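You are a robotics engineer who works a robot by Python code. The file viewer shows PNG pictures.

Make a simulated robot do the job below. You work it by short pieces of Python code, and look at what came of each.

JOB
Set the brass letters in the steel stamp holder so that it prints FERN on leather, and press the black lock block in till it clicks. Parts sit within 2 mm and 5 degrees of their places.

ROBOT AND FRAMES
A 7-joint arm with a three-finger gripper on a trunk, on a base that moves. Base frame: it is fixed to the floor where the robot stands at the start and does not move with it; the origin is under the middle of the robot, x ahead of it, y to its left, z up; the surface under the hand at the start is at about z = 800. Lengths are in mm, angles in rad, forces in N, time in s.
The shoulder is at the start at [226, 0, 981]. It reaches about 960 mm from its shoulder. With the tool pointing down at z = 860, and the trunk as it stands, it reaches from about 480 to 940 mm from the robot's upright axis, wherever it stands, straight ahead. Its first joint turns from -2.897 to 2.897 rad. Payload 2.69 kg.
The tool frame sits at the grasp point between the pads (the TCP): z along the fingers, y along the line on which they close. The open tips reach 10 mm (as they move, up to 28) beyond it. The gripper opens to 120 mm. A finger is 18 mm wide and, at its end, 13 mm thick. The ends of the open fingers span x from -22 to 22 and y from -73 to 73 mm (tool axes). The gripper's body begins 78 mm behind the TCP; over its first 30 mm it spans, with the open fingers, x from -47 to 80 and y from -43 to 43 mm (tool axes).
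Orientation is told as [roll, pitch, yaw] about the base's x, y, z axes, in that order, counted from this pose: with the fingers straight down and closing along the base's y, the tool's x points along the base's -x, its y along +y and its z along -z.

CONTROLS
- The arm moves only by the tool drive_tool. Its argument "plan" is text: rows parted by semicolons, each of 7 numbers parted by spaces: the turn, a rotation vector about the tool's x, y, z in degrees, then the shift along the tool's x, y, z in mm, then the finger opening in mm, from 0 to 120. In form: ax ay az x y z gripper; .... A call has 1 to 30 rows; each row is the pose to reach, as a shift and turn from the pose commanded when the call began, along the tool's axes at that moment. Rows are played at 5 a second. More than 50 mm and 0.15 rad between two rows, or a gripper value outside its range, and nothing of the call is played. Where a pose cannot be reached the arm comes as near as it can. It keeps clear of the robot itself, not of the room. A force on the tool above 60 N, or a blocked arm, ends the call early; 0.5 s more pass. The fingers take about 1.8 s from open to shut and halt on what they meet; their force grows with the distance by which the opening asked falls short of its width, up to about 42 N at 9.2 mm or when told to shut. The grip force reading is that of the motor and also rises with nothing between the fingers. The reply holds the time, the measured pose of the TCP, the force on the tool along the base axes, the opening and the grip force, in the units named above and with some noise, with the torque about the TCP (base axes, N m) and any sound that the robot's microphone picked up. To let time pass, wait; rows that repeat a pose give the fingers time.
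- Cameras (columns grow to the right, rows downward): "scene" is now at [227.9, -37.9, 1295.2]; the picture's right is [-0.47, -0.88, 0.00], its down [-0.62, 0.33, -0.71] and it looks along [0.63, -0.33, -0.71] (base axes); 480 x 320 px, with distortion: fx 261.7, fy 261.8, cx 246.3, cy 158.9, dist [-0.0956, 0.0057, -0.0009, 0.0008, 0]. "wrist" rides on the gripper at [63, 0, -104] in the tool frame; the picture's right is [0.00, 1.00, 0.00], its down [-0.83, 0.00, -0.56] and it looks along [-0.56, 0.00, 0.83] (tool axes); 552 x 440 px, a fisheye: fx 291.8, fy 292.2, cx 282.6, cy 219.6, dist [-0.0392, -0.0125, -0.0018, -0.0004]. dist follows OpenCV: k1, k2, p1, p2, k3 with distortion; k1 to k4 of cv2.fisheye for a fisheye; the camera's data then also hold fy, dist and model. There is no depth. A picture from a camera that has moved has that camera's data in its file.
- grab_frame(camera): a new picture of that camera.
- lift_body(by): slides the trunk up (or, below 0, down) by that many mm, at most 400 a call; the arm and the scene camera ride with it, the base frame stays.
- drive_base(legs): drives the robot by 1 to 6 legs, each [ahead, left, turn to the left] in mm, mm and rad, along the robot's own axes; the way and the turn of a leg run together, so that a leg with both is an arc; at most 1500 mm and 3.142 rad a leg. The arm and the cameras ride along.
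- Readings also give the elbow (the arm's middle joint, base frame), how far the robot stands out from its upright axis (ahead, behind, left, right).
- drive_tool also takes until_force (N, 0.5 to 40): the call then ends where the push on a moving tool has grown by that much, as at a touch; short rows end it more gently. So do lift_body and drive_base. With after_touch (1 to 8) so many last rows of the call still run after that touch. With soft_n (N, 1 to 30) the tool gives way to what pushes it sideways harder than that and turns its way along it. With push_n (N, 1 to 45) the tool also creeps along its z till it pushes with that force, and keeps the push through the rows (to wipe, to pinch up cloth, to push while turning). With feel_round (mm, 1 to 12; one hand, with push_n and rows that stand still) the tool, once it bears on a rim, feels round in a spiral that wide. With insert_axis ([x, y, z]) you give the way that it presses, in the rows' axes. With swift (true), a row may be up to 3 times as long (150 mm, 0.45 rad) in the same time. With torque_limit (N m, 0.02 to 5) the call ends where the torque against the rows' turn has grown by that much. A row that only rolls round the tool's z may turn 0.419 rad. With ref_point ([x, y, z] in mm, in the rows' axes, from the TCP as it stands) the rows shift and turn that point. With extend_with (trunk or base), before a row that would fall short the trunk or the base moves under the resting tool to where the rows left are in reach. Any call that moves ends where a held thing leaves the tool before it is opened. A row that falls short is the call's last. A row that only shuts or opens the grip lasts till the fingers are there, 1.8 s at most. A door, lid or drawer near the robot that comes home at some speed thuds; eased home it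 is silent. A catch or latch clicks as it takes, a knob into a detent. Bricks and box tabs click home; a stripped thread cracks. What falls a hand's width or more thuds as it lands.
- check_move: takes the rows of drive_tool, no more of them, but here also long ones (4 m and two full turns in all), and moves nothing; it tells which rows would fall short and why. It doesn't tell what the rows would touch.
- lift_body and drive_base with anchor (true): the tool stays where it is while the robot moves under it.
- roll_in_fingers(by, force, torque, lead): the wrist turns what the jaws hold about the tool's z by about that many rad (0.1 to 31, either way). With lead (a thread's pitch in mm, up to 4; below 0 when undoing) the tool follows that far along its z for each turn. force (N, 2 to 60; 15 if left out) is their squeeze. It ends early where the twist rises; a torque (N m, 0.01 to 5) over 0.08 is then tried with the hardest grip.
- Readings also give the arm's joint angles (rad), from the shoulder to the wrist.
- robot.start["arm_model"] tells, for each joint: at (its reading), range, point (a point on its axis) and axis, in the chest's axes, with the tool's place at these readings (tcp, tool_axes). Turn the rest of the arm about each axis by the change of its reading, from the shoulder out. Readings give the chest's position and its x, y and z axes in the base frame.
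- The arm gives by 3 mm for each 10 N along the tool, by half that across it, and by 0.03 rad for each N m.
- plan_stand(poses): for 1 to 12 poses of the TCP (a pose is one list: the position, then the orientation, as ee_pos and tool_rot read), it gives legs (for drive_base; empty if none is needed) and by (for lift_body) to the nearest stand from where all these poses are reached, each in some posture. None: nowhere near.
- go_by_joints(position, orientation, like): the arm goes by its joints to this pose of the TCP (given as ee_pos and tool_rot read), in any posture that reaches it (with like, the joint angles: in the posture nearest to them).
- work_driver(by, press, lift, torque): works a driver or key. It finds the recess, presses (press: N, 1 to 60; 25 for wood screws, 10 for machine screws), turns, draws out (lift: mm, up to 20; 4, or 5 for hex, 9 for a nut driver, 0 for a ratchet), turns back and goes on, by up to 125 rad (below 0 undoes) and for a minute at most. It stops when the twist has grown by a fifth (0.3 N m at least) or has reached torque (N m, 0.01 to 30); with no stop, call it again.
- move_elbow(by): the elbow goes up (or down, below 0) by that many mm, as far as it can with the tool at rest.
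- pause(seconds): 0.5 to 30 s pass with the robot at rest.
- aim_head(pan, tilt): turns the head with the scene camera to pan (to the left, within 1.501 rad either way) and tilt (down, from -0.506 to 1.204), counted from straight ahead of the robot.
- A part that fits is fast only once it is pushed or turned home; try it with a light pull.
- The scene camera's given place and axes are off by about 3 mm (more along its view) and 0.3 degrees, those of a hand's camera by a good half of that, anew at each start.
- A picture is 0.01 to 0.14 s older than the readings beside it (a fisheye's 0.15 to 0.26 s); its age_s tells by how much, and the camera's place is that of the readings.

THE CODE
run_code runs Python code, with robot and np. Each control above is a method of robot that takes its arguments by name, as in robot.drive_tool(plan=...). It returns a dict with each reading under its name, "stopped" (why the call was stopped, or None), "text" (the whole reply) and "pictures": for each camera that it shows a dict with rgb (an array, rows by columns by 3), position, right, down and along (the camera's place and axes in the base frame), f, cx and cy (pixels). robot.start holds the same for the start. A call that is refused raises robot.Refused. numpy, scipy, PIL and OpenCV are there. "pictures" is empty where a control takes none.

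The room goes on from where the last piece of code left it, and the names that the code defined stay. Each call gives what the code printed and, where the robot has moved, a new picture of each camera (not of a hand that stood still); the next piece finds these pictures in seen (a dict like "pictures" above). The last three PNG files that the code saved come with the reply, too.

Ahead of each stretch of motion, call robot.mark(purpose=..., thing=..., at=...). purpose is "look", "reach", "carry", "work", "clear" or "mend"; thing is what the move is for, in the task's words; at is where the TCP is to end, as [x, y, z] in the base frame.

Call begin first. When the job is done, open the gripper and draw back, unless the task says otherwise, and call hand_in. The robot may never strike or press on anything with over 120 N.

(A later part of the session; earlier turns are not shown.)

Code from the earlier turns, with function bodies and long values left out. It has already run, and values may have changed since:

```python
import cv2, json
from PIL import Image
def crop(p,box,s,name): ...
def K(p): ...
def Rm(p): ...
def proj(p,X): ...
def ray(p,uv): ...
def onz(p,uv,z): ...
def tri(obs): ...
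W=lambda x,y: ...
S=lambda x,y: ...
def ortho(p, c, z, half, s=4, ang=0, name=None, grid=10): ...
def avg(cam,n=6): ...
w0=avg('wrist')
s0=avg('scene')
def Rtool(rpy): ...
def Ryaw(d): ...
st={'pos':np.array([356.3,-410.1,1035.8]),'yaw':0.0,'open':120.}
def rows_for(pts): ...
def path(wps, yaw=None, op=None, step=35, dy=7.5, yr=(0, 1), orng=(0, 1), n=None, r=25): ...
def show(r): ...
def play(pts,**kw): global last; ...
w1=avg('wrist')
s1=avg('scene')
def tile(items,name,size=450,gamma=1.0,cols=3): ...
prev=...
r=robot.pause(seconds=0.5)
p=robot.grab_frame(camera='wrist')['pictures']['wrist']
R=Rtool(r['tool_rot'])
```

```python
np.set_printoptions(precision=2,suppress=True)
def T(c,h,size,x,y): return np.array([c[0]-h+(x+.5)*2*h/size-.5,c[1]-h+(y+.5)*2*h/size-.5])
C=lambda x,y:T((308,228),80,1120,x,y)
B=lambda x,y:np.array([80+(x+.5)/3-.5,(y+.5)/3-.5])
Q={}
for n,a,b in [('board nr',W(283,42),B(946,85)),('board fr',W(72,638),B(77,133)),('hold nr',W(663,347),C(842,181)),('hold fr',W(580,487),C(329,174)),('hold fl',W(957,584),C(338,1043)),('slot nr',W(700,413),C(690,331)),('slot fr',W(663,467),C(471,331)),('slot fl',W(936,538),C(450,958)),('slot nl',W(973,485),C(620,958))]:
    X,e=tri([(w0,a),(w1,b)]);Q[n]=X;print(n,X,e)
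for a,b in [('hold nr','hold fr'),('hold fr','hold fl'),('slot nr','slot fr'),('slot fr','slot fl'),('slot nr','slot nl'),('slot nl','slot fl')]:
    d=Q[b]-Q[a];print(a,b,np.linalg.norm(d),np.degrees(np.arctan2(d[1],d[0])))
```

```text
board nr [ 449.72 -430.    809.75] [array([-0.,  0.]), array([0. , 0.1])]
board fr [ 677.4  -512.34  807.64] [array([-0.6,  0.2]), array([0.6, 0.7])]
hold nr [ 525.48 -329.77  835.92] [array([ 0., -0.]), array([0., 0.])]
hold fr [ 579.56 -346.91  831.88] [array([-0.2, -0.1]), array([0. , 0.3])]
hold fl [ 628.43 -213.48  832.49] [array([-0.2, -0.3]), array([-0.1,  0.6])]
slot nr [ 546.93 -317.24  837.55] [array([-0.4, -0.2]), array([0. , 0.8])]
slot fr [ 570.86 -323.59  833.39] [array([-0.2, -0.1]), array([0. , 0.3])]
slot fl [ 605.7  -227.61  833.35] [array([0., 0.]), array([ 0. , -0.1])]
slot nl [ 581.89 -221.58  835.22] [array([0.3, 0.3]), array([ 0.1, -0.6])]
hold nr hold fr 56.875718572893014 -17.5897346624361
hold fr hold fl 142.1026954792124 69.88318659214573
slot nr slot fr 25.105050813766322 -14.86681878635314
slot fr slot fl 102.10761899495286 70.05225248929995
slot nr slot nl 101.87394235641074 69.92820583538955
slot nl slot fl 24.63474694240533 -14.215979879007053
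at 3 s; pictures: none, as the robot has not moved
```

```python
from scipy.optimize import least_squares
from scipy.ndimage import map_coordinates
def fr(c,th,u,v,z):
    t=np.radians(th); return np.array([c[0]+u*np.sin(t)+v*np.cos(t),c[1]-u*np.cos(t)+v*np.sin(t),z])
def rect(c,th,w,h,z): return [fr(c,th,a*w/2,b*h/2,z) for a,b in[(-1,-1),(1,-1),(1,1),(-1,1)]]  # nl,nr,fr,fl
def loop(q): return [(q[i],q[(i+1)%4]) for i in range(4)]
def box_edges(p,c,th,w,h,z0,z1,sil=False):
    t=rect(c,th,w,h,z1);b=rect(c,th,w,h,z0);cc=np.array([c[0],c[1],z1])
    vis=[np.dot(((t[i]+t[(i+1)%4])/2-cc),p['position']-t[i])>0 for i in range(4)]
    E=[]
    for i in range(4):
        j=(i+1)%4
        if not(sil and vis[i]): E.append((t[i],t[j]))
        if vis[i]: E.append((b[i],b[j]))
        if (vis[i]!=vis[j]) or (not sil and vis[i]): E.append((t[j],b[j]))
    return E
def overlay(p,E,c=None,h=None,size=660,gamma=0.7,col=(255,0,0)):
    allp=proj(p,np.array([x for e in E for x in e]))
    if c is None: c=np.round((allp.min(0)+allp.max(0))/2)
    if h is None: h=int((allp.max(0)-allp.min(0)).max()/2+8)
    c=np.round(c).astype(int);s=size/(2*h)
    im=np.array(Image.fromarray((255*(p['rgb']/255.)**gamma).astype(np.uint8)).crop((c[0]-h,c[1]-h,c[0]+h,c[1]+h)).resize((size,size),Image.BICUBIC))
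    for a,b in E:
        uv=proj(p,np.linspace(a,b,20)); xy=((uv-(c-h)+.5)*s-.5)
        cv2.polylines(im,[np.round(xy*16).astype(np.int32)],False,col,1,cv2.LINE_AA,4)
    return im
def savet(ims,name,cols=2):
    s=ims[0].shape[0];rows=(len(ims)+cols-1)//cols
    o=np.zeros((rows*s,min(cols,len(ims))*s,3),np.uint8)
    for i,im in enumerate(ims): o[i//cols*s:(i//cols+1)*s,i%cols*s:(i%cols+1)*s]=im
    Image.fromarray(o).save(name)
def edgefit(f,x0,rng=(3,2,1.5,1.5),prior=None,thr=4,verbose=True,trim=0.15):
    # f(x)-> list of (view, A, B[, mask])
    x=np.array(x0,float)
    for R_ in rng:
        M=[]
        for k,e in enumerate(f(x)):
            p,a,b=e[:3]
            L=np.linalg.norm(proj(p,a)-proj(p,b)); 
            if L<4: continue
            tr=min(trim,3/L) if L>20 else trim
            ts=np.linspace(tr,1-tr,int(min(30,max(3,L/1.5))))
            X=a+ts[:,None]*(b-a);uv=proj(p,X);tg=proj(p,X+1e-3*(b-a))-uv;tg/=np.linalg.norm(tg,axis=1)[:,None];nn=np.c_[-tg[:,1],tg[:,0]]
            ss=np.arange(-R_-1,R_+1.01,.1);pp=uv[:,None]+ss[None,:,None]*nn[:,None]
            pr=cv2.remap(p['rgb'].astype(np.float32),pp[...,0].astype(np.float32),pp[...,1].astype(np.float32),cv2.INTER_CUBIC)
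            g=np.linalg.norm(pr[:,20:]-pr[:,:-20],axis=2)+np.linalg.norm(pr[:,15:-5]-pr[:,5:-15],axis=2)*.5;s2=ss[10:-10]
            i=g.argmax(1);ok=(g.max(1)>thr)&(i>0)&(i<len(s2)-1)
            if ok.sum(): M.append((k,ts[ok],(uv+s2[i][:,None]*nn)[ok],nn[ok]))
        def res(x):
            E=f(x);o=[((proj(E[k][0],E[k][1]+ts[:,None]*(E[k][2]-E[k][1]))-q)*nn).sum(1) for k,ts,q,nn in M]
            if prior: o.append(np.asarray(prior(x),float))
            return np.concatenate(o)
        sol=least_squares(res,x,loss='soft_l1',f_scale=0.3,diff_step=None);x=sol.x
    if verbose: print('fit',x,'rms',np.sqrt(np.mean(sol.fun**2)).round(2),'n',len(sol.fun))
    return x
def fh(x):
    c=x[:2];th=x[2];z=x[3]
    o=loop(rect(c,th,x[4],x[5],z));s=loop(rect(c,th,x[6],x[7],z))
    fl=loop(rect(c,th,x[6],x[7],z-x[8]));bt=loop(rect(c,th,x[4],x[5],z-x[9]))
    E=[(w1,*e) for e in o+s+[fl[3]]]
    a,b=bt[1];E+=[(w1,a,a+.15*(b-a)),(w1,b,b+.15*(a-b))]
    E+=[(w0,*e) for e in [o[1],o[2],(o[0][1],(o[0][0]+o[0][1])/2),(o[3][0],(o[3][0]+o[3][1])/2),s[1],s[2],s[3]]]
    return E
xh=edgefit(fh,[576,-272.5,-20,834,142,56,102,24,8,25])
savet([overlay(v,[e[1:] for e in fh(xh) if e[0] is v],size=700) for v in(w1,w0)],'a.png')
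```

```text
fit [ 576.58 -272.6   -20.06  834.72  141.12   56.7   102.43   24.86    9.05
   27.03] rms 0.3 n 372
at 3 s; pictures: a.png
```

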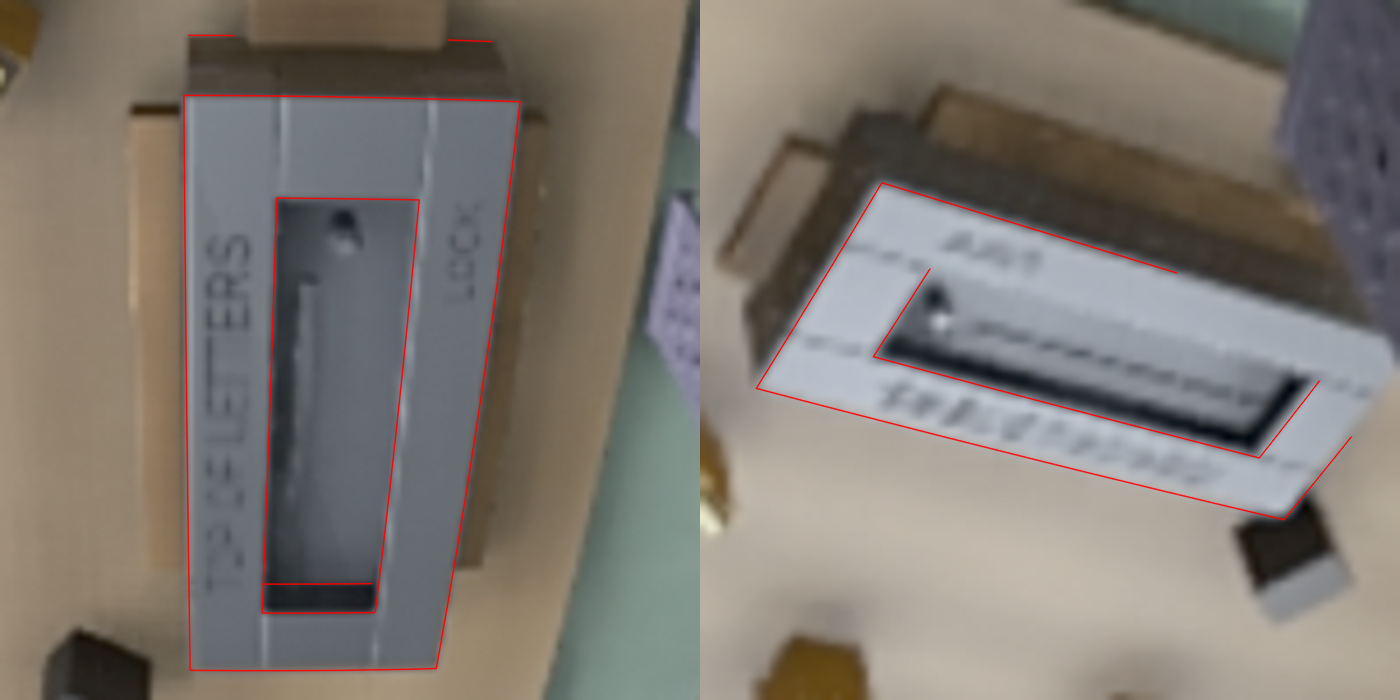

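```python
ZB=808.3
O1=lambda x,y:fr((620,-300),-20,(x-690)/3,(390-y)/3,838)
init={'N':(O1(1186,159),-20),'P':(O1(966,138),-20),'F':(O1(881,340),-147),'R':(O1(1051,421),-161),'L':(O1(370,138),-20),'K':(O1(388,386),-55)}
FIT={};ims=[]
for n,(c,th) in init.items():
    def f(x): return [(v,*e) for v in (w1,w0) for e in box_edges(v,x[:2],x[2],x[3],x[4],x[6],x[5],sil=True)]
    x=edgefit(f,[c[0],c[1],th,20 if n!='K' else 17,24,838,ZB],prior=lambda x:[(x[6]-ZB)*1.0]);FIT[n]=x
    ims.append(overlay(w1,[e[1:] for e in f(x) if e[0] is w1],size=450))
savet(ims,'a.png',3)
print('E',onz(s1,T((195,182),12,450,220,150),840), 'L via scene',onz(s1,T((222,140),12,450,205,170),840))
```

```text
fit [ 638.65 -482.87  -22.73   17.09   25.51  830.44  808.52] rms 0.54 n 91
fit [ 671.13 -414.45  -18.76   20.6    24.24  830.86  808.27] rms 0.35 n 110
fit [ 615.82 -364.76 -144.11   19.02   27.75  832.37  807.83] rms 0.48 n 105
fit [ 570.49 -408.02 -162.66   19.19   24.42  831.24  809.68] rms 0.4 n 116
fit [ 739.92 -223.86  -16.87   20.29   23.62  832.25  808.49] rms 0.43 n 85
fit [ 659.47 -198.92  -53.93   16.08   22.88  832.16  808.16] rms 0.3 n 91
E [ 633.05 -116.01  840.  ] L via scene [ 738.44 -228.73  840.  ]
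at 3 s; pictures: a.png
```

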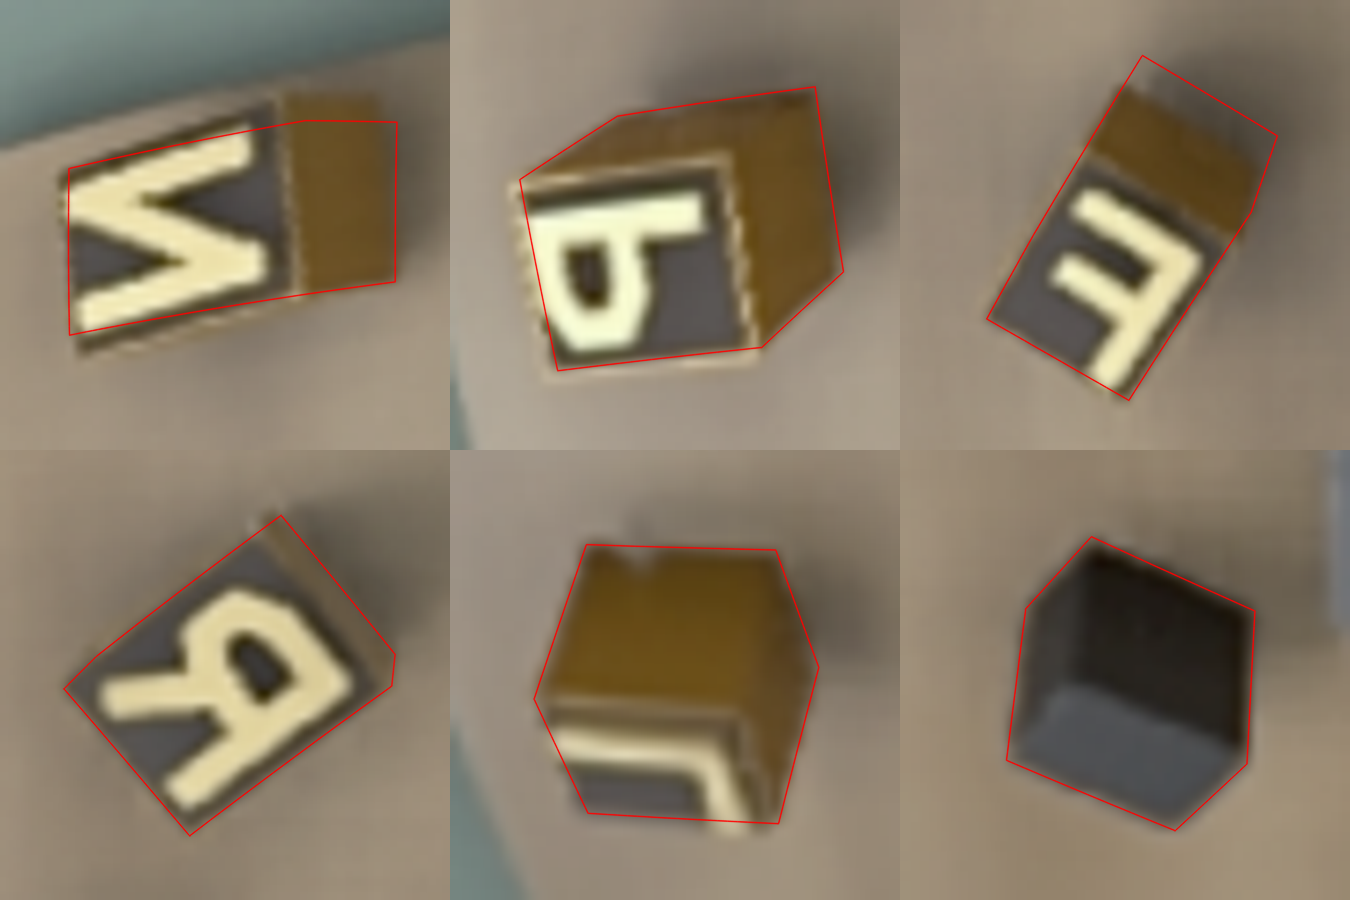

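```python
q=onz(w1,[T((144,49),26,450,*xy) for xy in[(48,168),(287,88),(308,303),(68,364)]],832)
print(q,q.mean(0),[ (np.linalg.norm(q[(i+1)%4]-q[i]).round(1),np.degrees(np.arctan2(*(q[(i+1)%4]-q[i])[1::-1])).round(1)) for i in range(4)])
cN=q.mean(0)
robot.mark(purpose='reach',thing='brass letter N',at=[float(cN[0]),float(cN[1]),848])
r=play(path([(cN[0],cN[1],905),(cN[0],cN[1],878)],yaw=71,op=46,orng=(0,0.8),step=25))
w2=avg('wrist')
R=Rtool(r['tool_rot']);print('cam in tool',R.T@(w2['position']-r['ee_pos']),R.T@w2['right']*1000,R.T@w2['along']*1000)
tile([(w2,(283,200),110)],'a.png',size=1100,gamma=0.7)
```

```text
[[ 647.72 -495.94  832.  ]
 [ 623.74 -489.07  832.  ]
 [ 629.62 -469.17  832.  ]
 [ 653.38 -477.04  832.  ]] [ 638.62 -482.81  832.  ] [(np.float64(24.9), np.float64(164.0)), (np.float64(20.8), np.float64(73.5)), (np.float64(25.0), np.float64(-18.3)), (np.float64(19.7), np.float64(-106.7))]
{'time_s': 5.2, 'stopped': None, 'ee_pos': [639.6, -484.0, 876.4], 'tool_rot': [0.0, -0.007, 1.238], 'contact_force': [-0.2, 0.0, -0.3], 'moment': [-0.02, -0.04, 0.01], 'opening': 45.8, 'gripper_force': 0.1, 'joint angles': [0.295, 1.847, 1.628, 1.114, 1.299, 1.642, 0.494], 'elbow': [550.1, -133.1, 1077.1]}
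  >> joints allow a turn about the tool's z of: [2.443, -3.665]
cmd {'pos': array([ 638.62, -482.81,  878.  ]), 'yaw': np.float64(71.0), 'open': np.float64(46.0)}
wrist pos sd [0. 0. 0.] along sd [0. 0. 0.]
cam in tool [  63.25    2.65 -103.55] [  6.21 999.94   0.96] [-552.64    2.69  833.39]
at 5 s; pictures: scene, wrist, a.png
```

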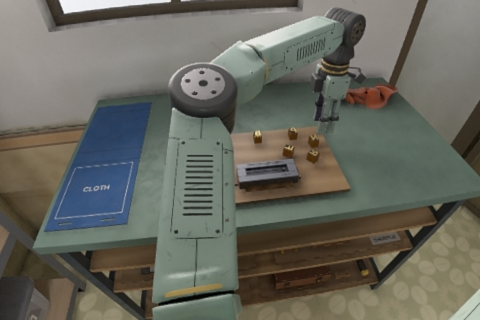

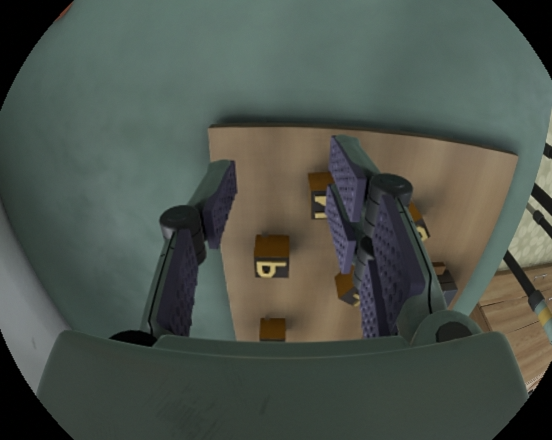

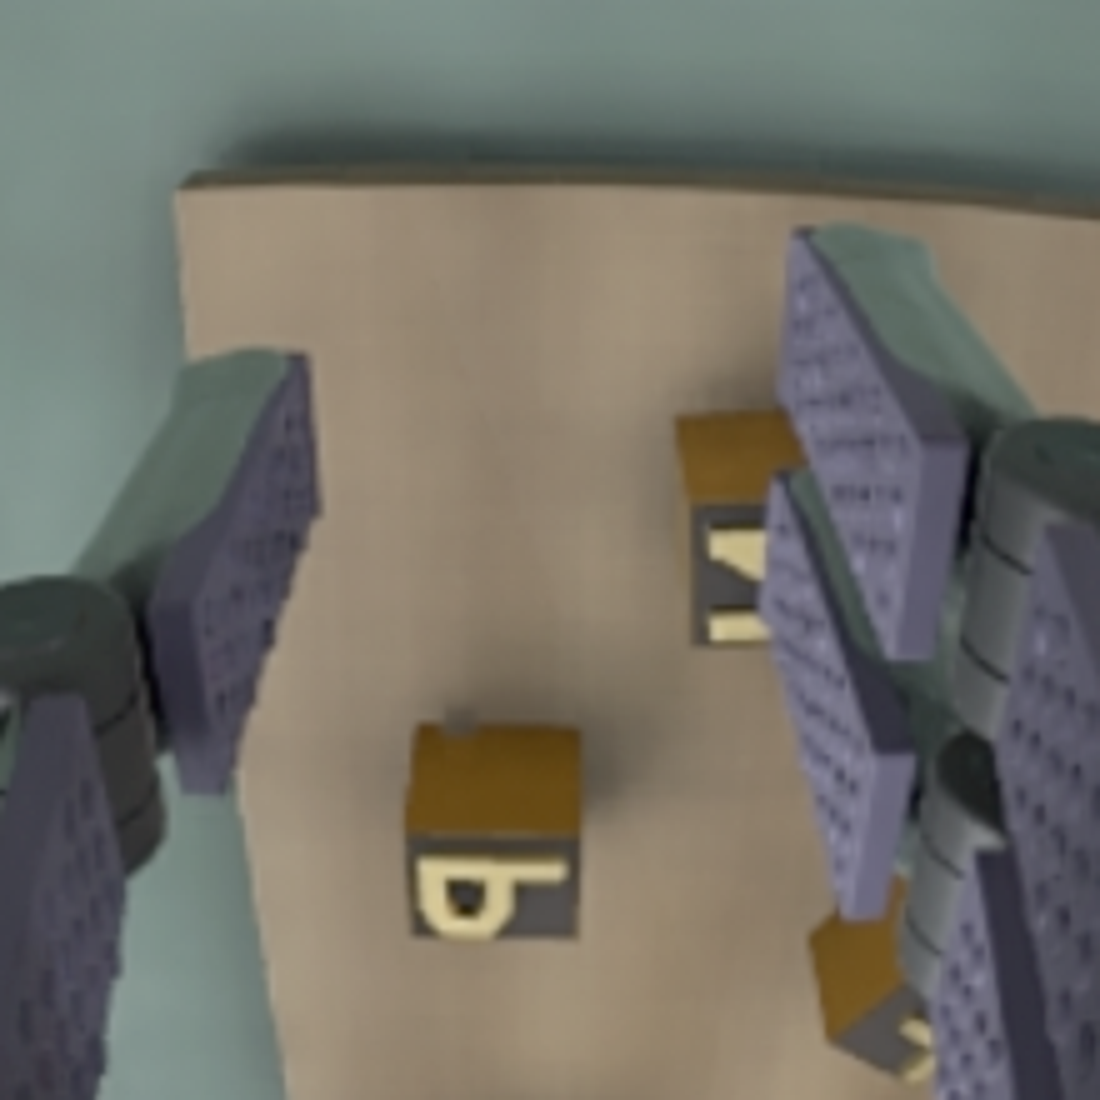

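```python
s2=avg('scene')
D=lambda x,y:T((283,200),110,1100,x,y)
print('N top far edge',onz(w2,[D(693,505),D(692,647)],832),'bottom',onz(w2,[D(676,415),D(780,409)],ZB))
print('P top',onz(w2,[D(405,834),D(583,835),D(580,940),D(410,938)],832).mean(0),'bottom',onz(w2,[D(416,726),D(581,729)],ZB), rect(FIT['P'][:2],FIT['P'][2],20.5,24,ZB)[1:3])
for z in(828,830,832,834): print(z,onz(w2,[D(405,834),D(583,835)],z))
tile([(s0,(290,160),60),(s2,(290,160),60),(s0,(316,138),15),(s2,(316,138),15)],'a.png',size=600,cols=2,gamma=0.8)
# fingers in nominal tool frame
def toolcam(p):
    q=dict(p);q.update(position=np.array([63.,0,-104]),right=np.array([0,1.,0]),down=np.array([-0.8325,0,-0.554]),along=np.array([-0.554,0,0.8325]));return q
def ony(p,uv,y):
    v=ray(p,uv);return p['position']+v*(y-p['position'][1])/v[1]
def onx(p,uv,x):
    v=ray(p,uv);return p['position']+v*(x-p['position'][0])/v[0]
tc=toolcam(w2)
for n,xy,y,x in[('th near',(307,354),-23,9),('th far',(321,512),-23,-9),('f1 near',(793,231),23,22),('f1 far',(777,390),23,4),('f2 near',(772,476),23,-4),('f2 far',(758,608),23,-22)]:
    print(n,ony(tc,D(*xy),y),onx(tc,D(*xy),x))
```

```text
scene pos sd [0. 0. 0.] along sd [0. 0. 0.]
N top far edge [[ 626.17 -463.34  832.  ]
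 [ 631.62 -444.45  832.  ]] bottom [[ 626.21 -463.86  808.3 ]
 [ 613.04 -460.55  808.3 ]]
P top [ 668.29 -414.31  832.  ] bottom [[ 676.34 -428.04  808.3 ]
 [ 653.5  -419.78  808.3 ]] [array([ 656.47, -420.3 ,  808.3 ]), array([ 679.2 , -428.02,  808.3 ])]
828 [[ 677.87 -424.45  828.  ]
 [ 654.59 -416.52  828.  ]]
830 [[ 677.05 -426.02  830.  ]
 [ 654.08 -418.2   830.  ]]
832 [[ 676.24 -427.6   832.  ]
 [ 653.58 -419.88  832.  ]]
834 [[ 675.43 -429.17  834.  ]
 [ 653.07 -421.55  834.  ]]
th near [ 11.77 -23.    23.49] [  9.   -24.24  30.37]
th far [ -5.64 -23.    24.13] [ -9.   -24.13  30.4 ]
f1 near [22.65 23.   28.12] [22.   23.37 30.25]
f1 far [ 4.72 23.   31.06] [ 4.   23.29 32.73]
f2 near [-4.58 23.   30.05] [-4.  22.8 28.9]
f2 far [-21.81  23.    31.82] [-22.    23.05  32.12]
at 5 s; pictures: a.png
```

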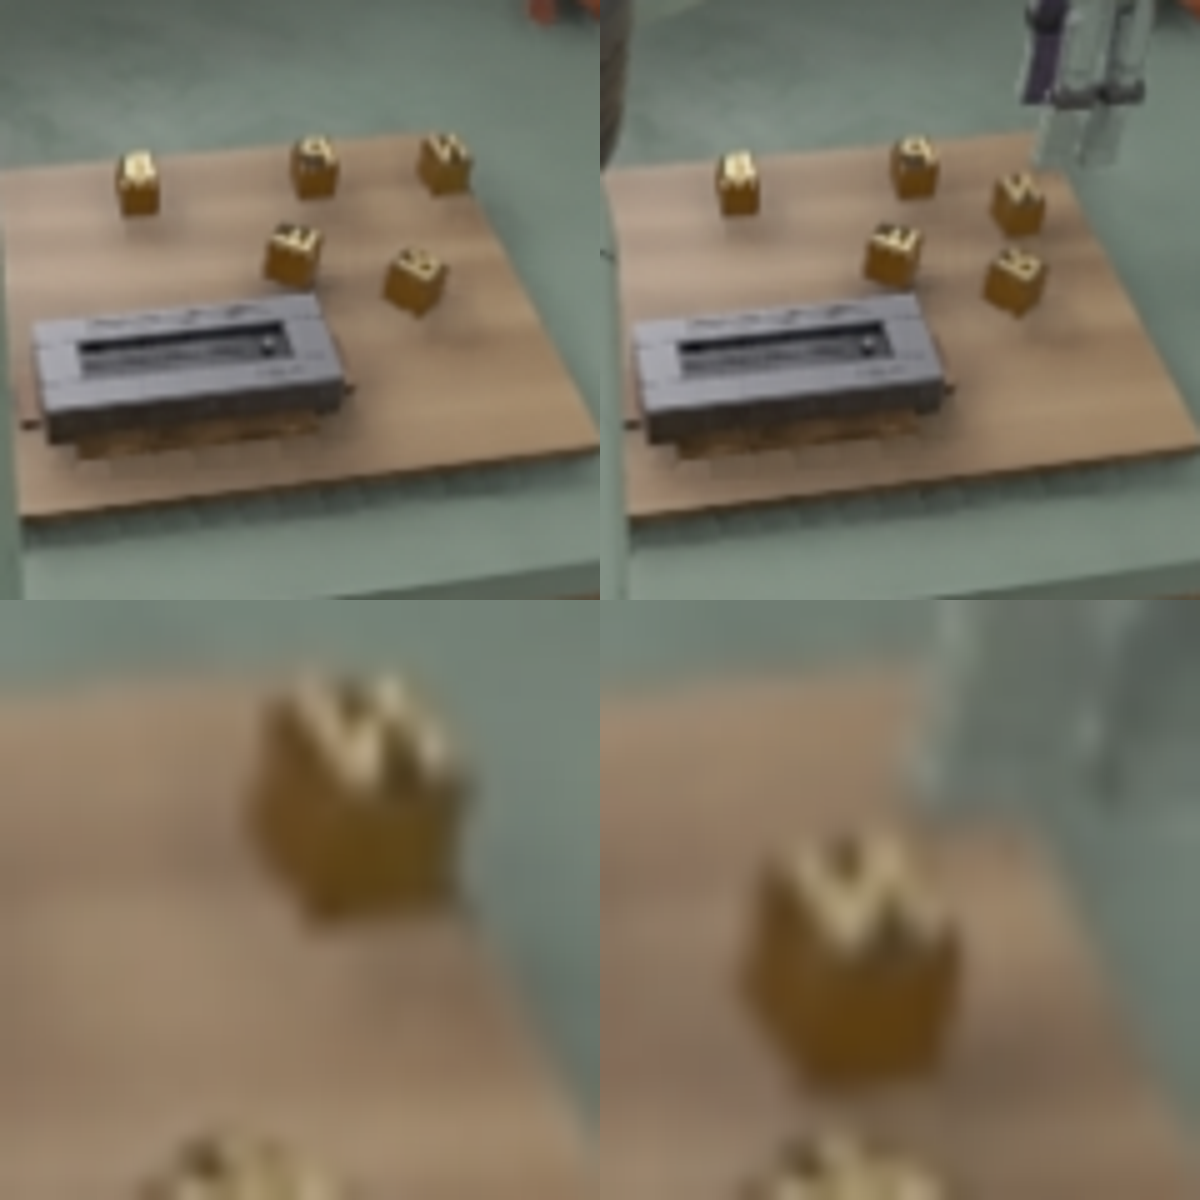

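```python
def eecam(p,r):
    R=Rtool(r['tool_rot']);t=toolcam(p);q=dict(p)
    q['position']=np.array(r['ee_pos'])+R@(t['position']+[0,0.5,0])
    for k in('right','down','along'): q[k]=R@t[k]
    q['ee']=np.array(r['ee_pos']);q['R']=R;q['rot']=np.array(r['tool_rot']);q['cmd']=st['pos'].copy();q['cyaw']=st['yaw'];q['given']=p
    return q
e2=eecam(w2,last)
a,b=onz(e2,[D(693,505),D(692,647)],832);a2,b2=onz(e2,[D(676,415),D(780,409)],ZB)
print(a,b,a2,b2)
yN=74.5;t=np.radians(yN)
cN=a+10.1*np.array([np.cos(t),np.sin(t),0])+12*np.array([-np.sin(t),np.cos(t),0]);print(cN)
tg=cN[:2]+(e2['cmd']-e2['ee'])[:2]*0.5
robot.mark(purpose='reach',thing='brass letter N',at=[float(tg[0]),float(tg[1]),850.5])
r=play(path([(*tg,876),(*tg,850.5)],yaw=yN,op=41,yr=(0,0.6),orng=(0,0.5),step=14,r=10))
def look(name='a.png',c=(283,190),h=80,n=6,size=1120):
    p=avg('wrist',n);e=eecam(p,last);R=e['R']
    print('cam in tool',R.T@(p['position']-e['ee']),R.T@p['right']*1000,R.T@p['along']*1000)
    tile([(p,c,h)],name,size=size,gamma=0.7);return e
e3=look()
```

```text
[ 628.76 -463.27  832.  ] [ 634.36 -444.32  832.  ] [ 628.79 -463.8   808.3 ] [ 615.59 -460.38  808.3 ]
[ 619.9  -450.33  832.  ]
{'time_s': 7.0, 'stopped': None, 'ee_pos': [613.2, -450.0, 861.4], 'tool_rot': [0.018, -0.004, 1.302], 'contact_force': [-11.6, 4.4, 23.6], 'moment': [0.47, 0.52, 0.14], 'opening': 43.4, 'gripper_force': 6.7, 'joint angles': [0.178, 1.845, 1.616, 1.328, 1.278, 1.604, 0.335], 'elbow': [561.0, -92.5, 1078.0]}
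  >> joints allow a turn about the tool's z of: [2.618, -3.491]
cmd {'pos': array([ 619.41, -449.73,  850.5 ]), 'yaw': np.float64(74.5), 'open': np.float64(41.0)}
wrist pos sd [0. 0. 0.] along sd [0. 0. 0.]
cam in tool [  64.4     0.74 -105.56] [   4.95 1000.01    1.28] [-556.87    1.72  830.6 ]
at 7 s; pictures: scene, wrist, a.png
```

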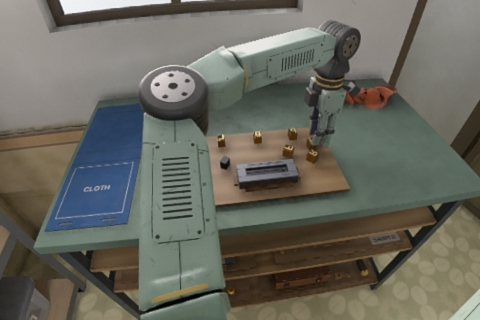

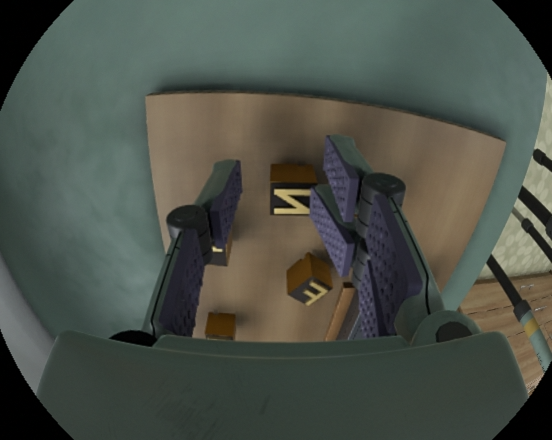

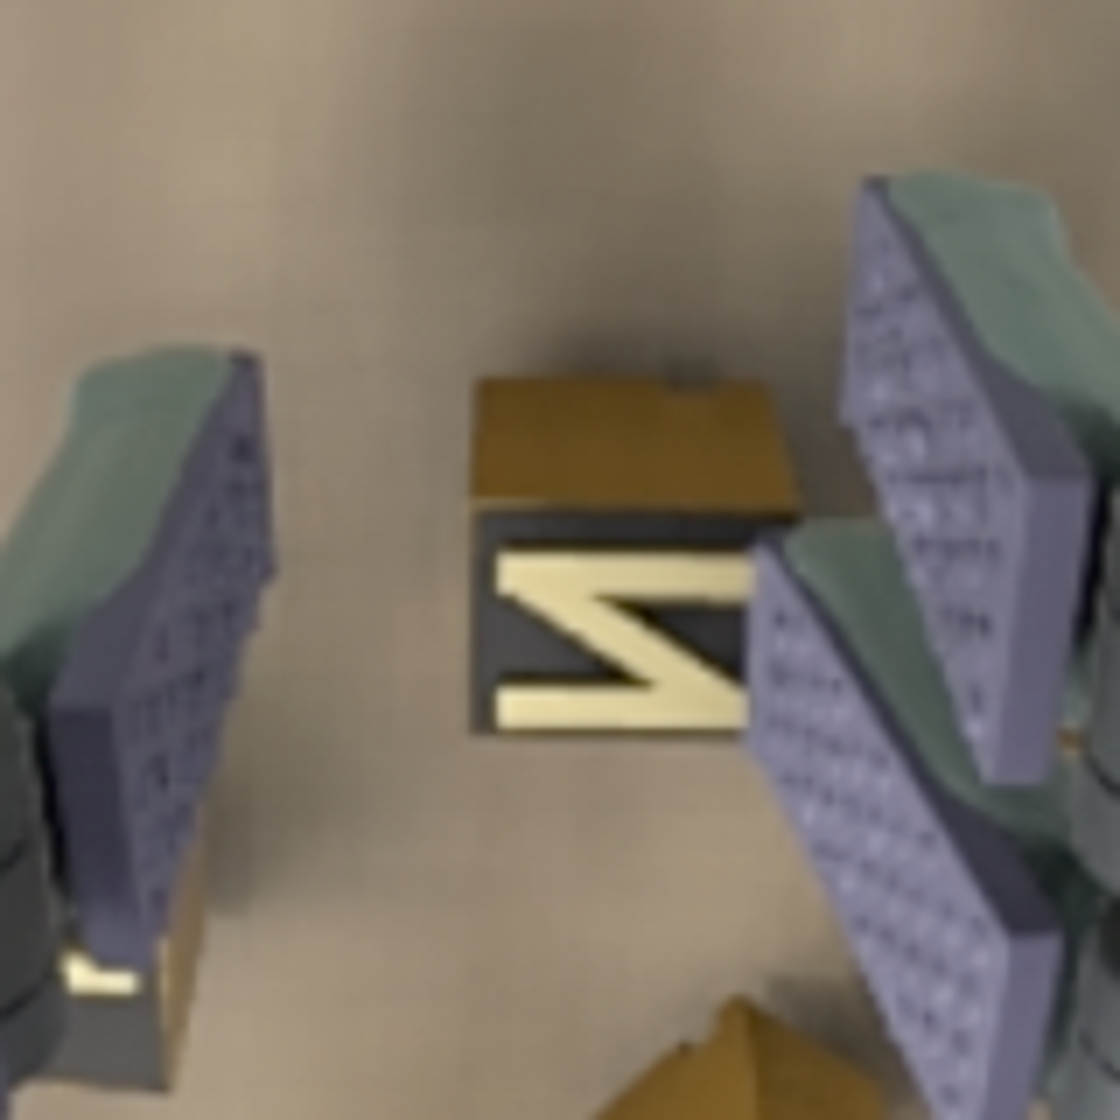

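```python
G=lambda x,y:T((283,190),80,1120,x,y)
for v in(e3,e3['given']):
    print('top',onz(v,[G(470,505),G(801,513),G(472,735)],832),'bot',onz(v,[G(477,379),G(762,382)],ZB))
    print('board corner',onz(v,(146.5,95.5),ZB))
print('board corner before',onz(w2,D(175,190),ZB),onz(e2,D(175,190),ZB))
s3=avg('scene');tile([(s2,(310,140),30),(s3,(310,140),30),(e2,(283,220),110),(e3,(283,220),110)],'a.png',size=600,cols=2,gamma=0.8)
```

```text
top [[ 619.25 -448.84  832.  ]
 [ 596.11 -441.67  832.  ]
 [ 624.81 -429.75  832.  ]] bot [[ 619.19 -448.78  808.3 ]
 [ 596.38 -442.14  808.3 ]]
board corner [ 674.8 -512.6  808.3]
top [[ 618.94 -448.77  832.  ]
 [ 595.45 -441.62  832.  ]
 [ 624.49 -429.35  832.  ]] bot [[ 618.88 -448.76  808.3 ]
 [ 595.78 -442.17  808.3 ]]
board corner [ 675.41 -513.04  808.3 ]
board corner before [ 675.21 -513.86  808.3 ] [ 677.6 -514.3  808.3]
scene pos sd [0. 0. 0.] along sd [0. 0. 0.]
at 7 s; pictures: a.png
```

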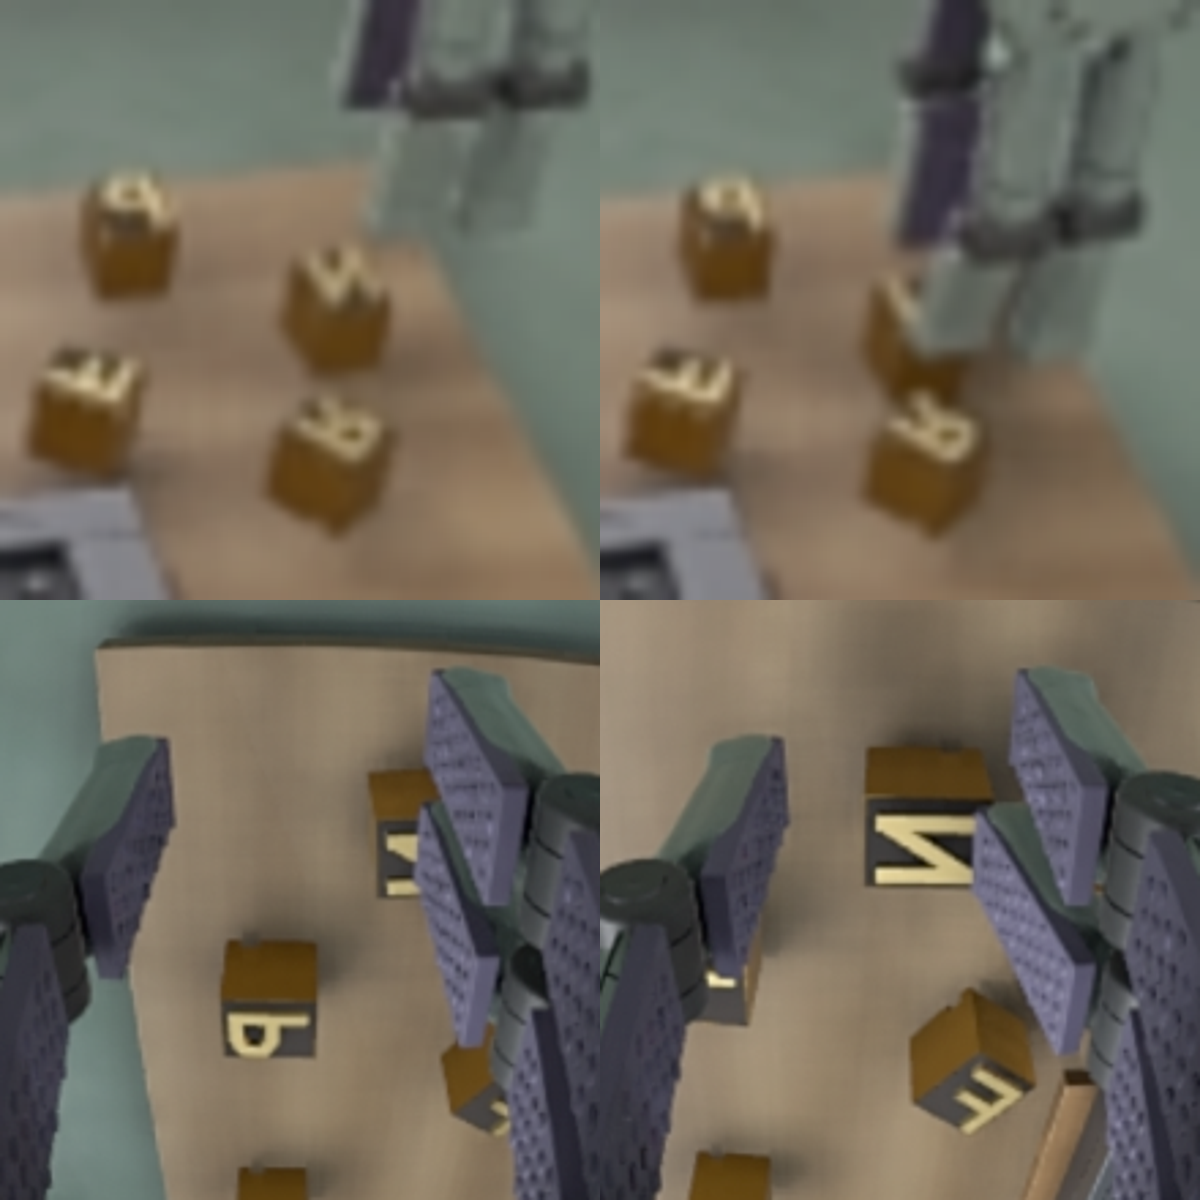

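```python
robot.mark(purpose='mend',thing='brass letter N',at=[610.3,-435.5,874])
r=play(path([(615,-449.5,873),(610.3,-435.5,874)],yaw=73.5,op=41,step=12,r=6))
e4=look('a.png')
last=robot.pause(seconds=0.6);show(last)
e5=look('b.png')
```

```text
{'time_s': 8.2, 'stopped': None, 'ee_pos': [609.4, -436.8, 872.8], 'tool_rot': [0.002, -0.002, 1.282], 'contact_force': [0.1, 0.0, 0.5], 'moment': [0.0, 0.02, 0.01], 'opening': 40.7, 'gripper_force': 0.0, 'joint angles': [0.129, 1.871, 1.59, 1.401, 1.269, 1.604, 0.326], 'elbow': [562.6, -79.6, 1085.6]}
  >> joints allow a turn about the tool's z of: [2.618, -3.491]
cmd {'pos': array([ 610.3, -435.5,  874. ]), 'yaw': np.float64(73.5), 'open': np.float64(41.0)}
wrist pos sd [0. 0. 0.] along sd [0. 0. 0.]
cam in tool [  63.31    0.53 -105.53] [  5.41 999.98  -1.81] [-554.42    4.46  832.22]
{'time_s': 8.8, 'stopped': None, 'ee_pos': [609.6, -436.9, 872.8], 'tool_rot': [0.004, -0.002, 1.282], 'contact_force': [0.0, -0.2, -0.2], 'moment': [0.0, -0.01, 0.02], 'opening': 40.7, 'gripper_force': 0.0, 'joint angles': [0.131, 1.871, 1.592, 1.398, 1.269, 1.606, 0.328], 'elbow': [562.2, -80.4, 1087.1]}
  >> mean force: [0.09, 0.11, -0.21]
wrist pos sd [0. 0. 0.] along sd [0. 0. 0.]
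cam in tool [  63.45    0.5  -105.43] [  5.91 999.94  -1.41] [-555.2     4.39  831.74]
at 9 s; pictures: scene, wrist, a.png, b.png
```

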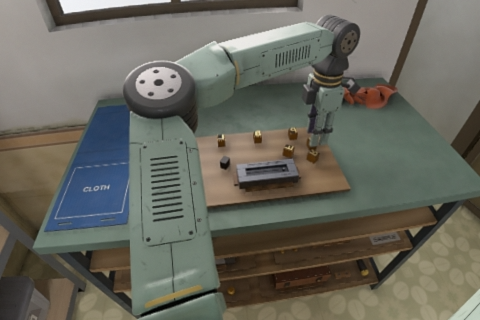

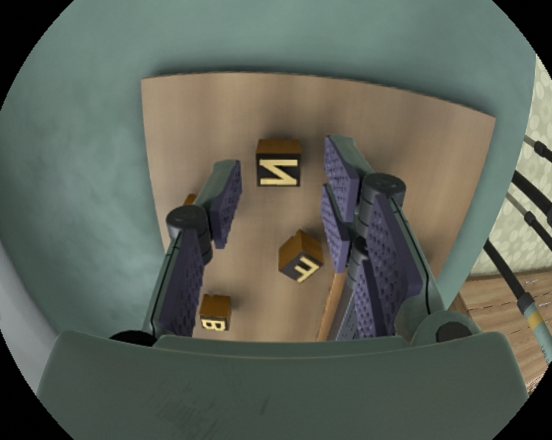

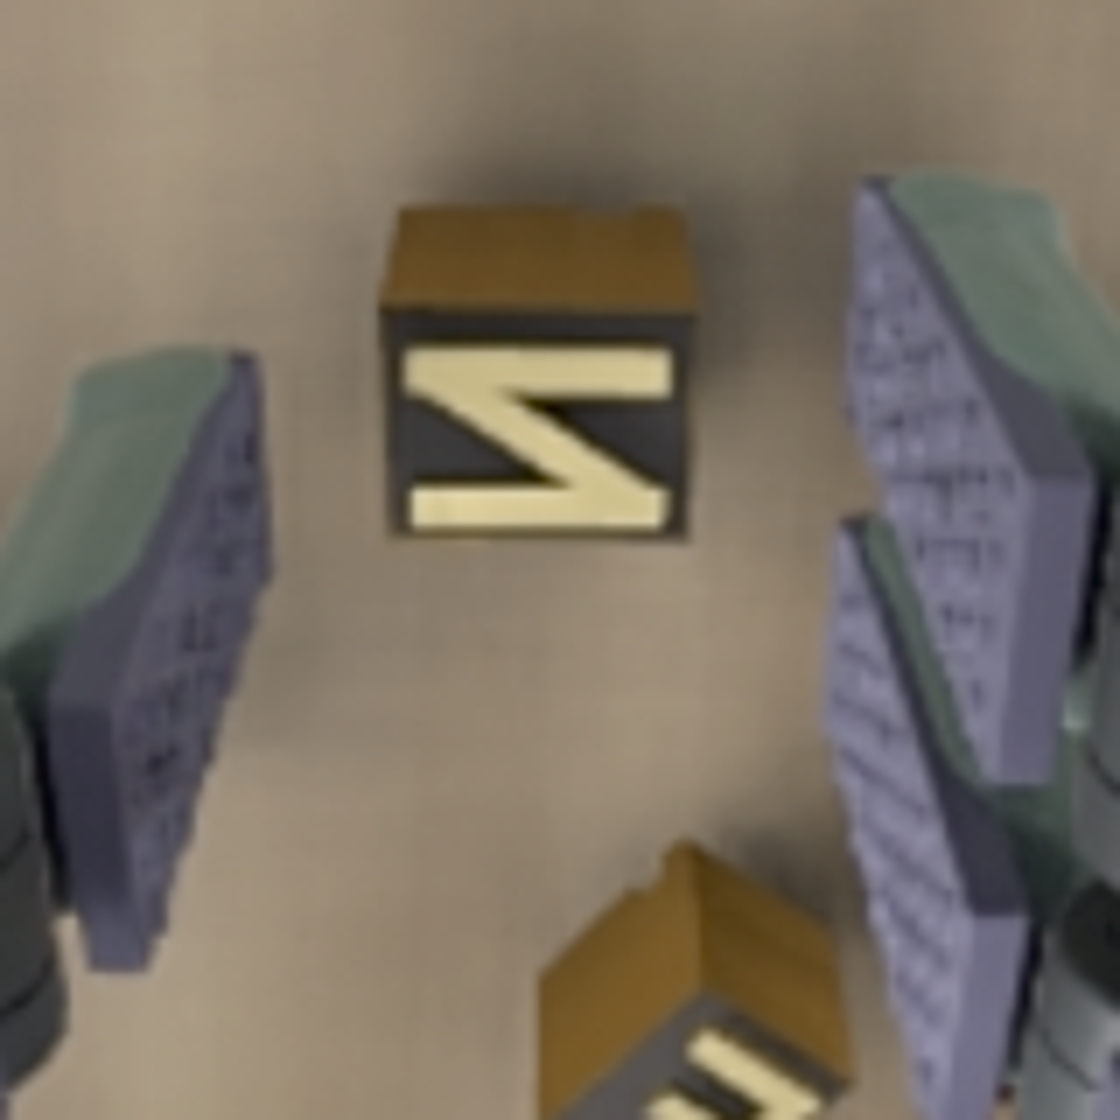

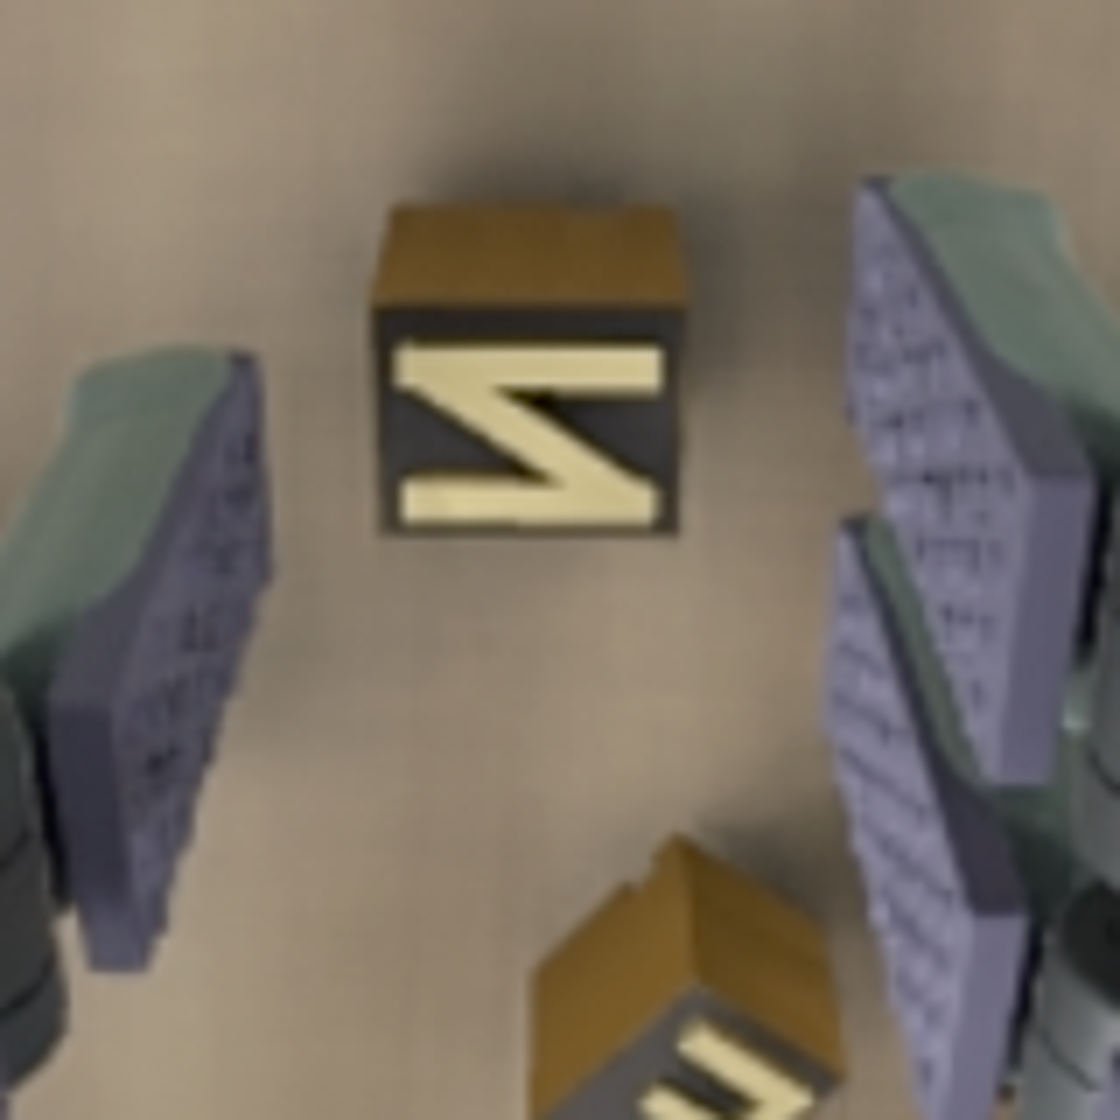

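```python
def fitbox(v,c,th,w=20,h=24,H=24,z0=ZB,free=(),sil=False,rng=(2.5,1.5,1,1),skip=None,size=660):
    names=['w','h','H','z0'];val=dict(w=w,h=h,H=H,z0=z0)
    def f(x):
        d=dict(val);d.update(zip(free,x[3:]))
        E=box_edges(v,x[:2],x[2],d['w'],d['h'],d['z0'],d['z0']+d['H'],sil)
        return [(v,*e) for e in E if not(skip and skip(e))]
    x=edgefit(f,[c[0],c[1],th]+[val[k] for k in free],rng=rng)
    return x,overlay(v,[e[1:] for e in f(x)],size=size)
q=onz(e5,[G(370,305),G(689,305),G(679,537),G(380,535)],832);print(q,q.mean(0))
x,im=fitbox(e5,q.mean(0),-16.5,free=('w','h','H'))
x2,im2=fitbox(e5['given'],q.mean(0),-16.5,free=('w','h','H'))
print('F bottom corner now',onz(e5,G(675,830),ZB),'then',onz(w1,T((225,165),26,450,226,32),ZB))
qR=onz(w1,[T((257,94),26,450,*xy) for xy in[(37,247),(265,70),(405,243),(185,415)]],832);print('R',qR,qR.mean(0))
t=np.radians(73.5);print('R corners in tool y',(qR[:,:2]-x[:2])@[-np.sin(t),np.cos(t)],'x',(qR[:,:2]-x[:2])@[np.cos(t),np.sin(t)])
savet([im,im2],'a.png')
```

```text
[[ 620.24 -449.12  832.  ]
 [ 597.22 -442.18  832.  ]
 [ 603.09 -423.27  832.  ]
 [ 625.84 -430.31  832.  ]] [ 611.6  -436.22  832.  ]
fit [ 611.3  -437.45  -17.17   18.27   23.73   24.96] rms 0.25 n 134
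fit [ 610.88 -436.94  -16.87   18.45   23.95   25.12] rms 0.26 n 134
F bottom corner now [ 613.85 -379.08  808.3 ] then [ 613.23 -378.26  808.3 ]
R [[ 584.9  -413.83  832.  ]
 [ 562.15 -421.01  832.  ]
 [ 556.73 -403.17  832.  ]
 [ 578.91 -395.61  832.  ]] [ 570.67 -408.4   832.  ]
R corners in tool y [32.02 51.8  62.06 42.94] x [15.15  1.81 17.37 30.92]
at 9 s; pictures: a.png
```

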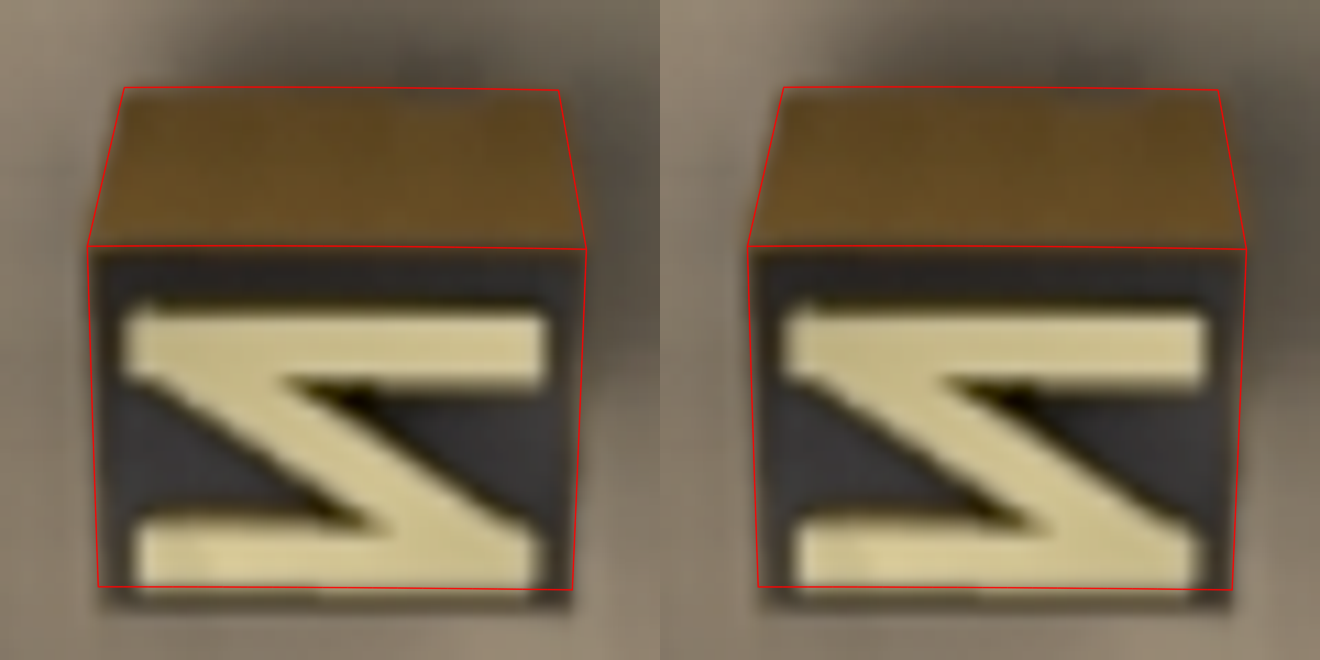

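```python
tg=(612.6,-435.8)
robot.mark(purpose='reach',thing='brass letter N',at=[*tg,850])
r=play([((*tg,z),73.0,32) for z in(871,867,862,857,853,850,850)],until_force=5)
e6=look('a.png')
```

```text
{'time_s': 10.6, 'stopped': None, 'ee_pos': [612.2, -436.7, 848.9], 'tool_rot': [0.003, -0.002, 1.274], 'contact_force': [0.1, -0.2, 0.2], 'moment': [-0.03, -0.03, 0.03], 'opening': 31.7, 'gripper_force': 0.0, 'joint angles': [0.126, 1.84, 1.616, 1.415, 1.295, 1.573, 0.333], 'elbow': [566.9, -76.8, 1074.1]}
  >> joints allow a turn about the tool's z of: [2.618, -3.491]
cmd {'pos': array([ 612.6, -435.8,  850. ]), 'yaw': 73.0, 'open': 32}
wrist pos sd [0. 0. 0.] along sd [0. 0. 0.]
cam in tool [  62.72    1.25 -103.52] [   5.91 1000.      0.29] [-556.83    3.09  830.63]
at 11 s; pictures: scene, wrist, a.png
```

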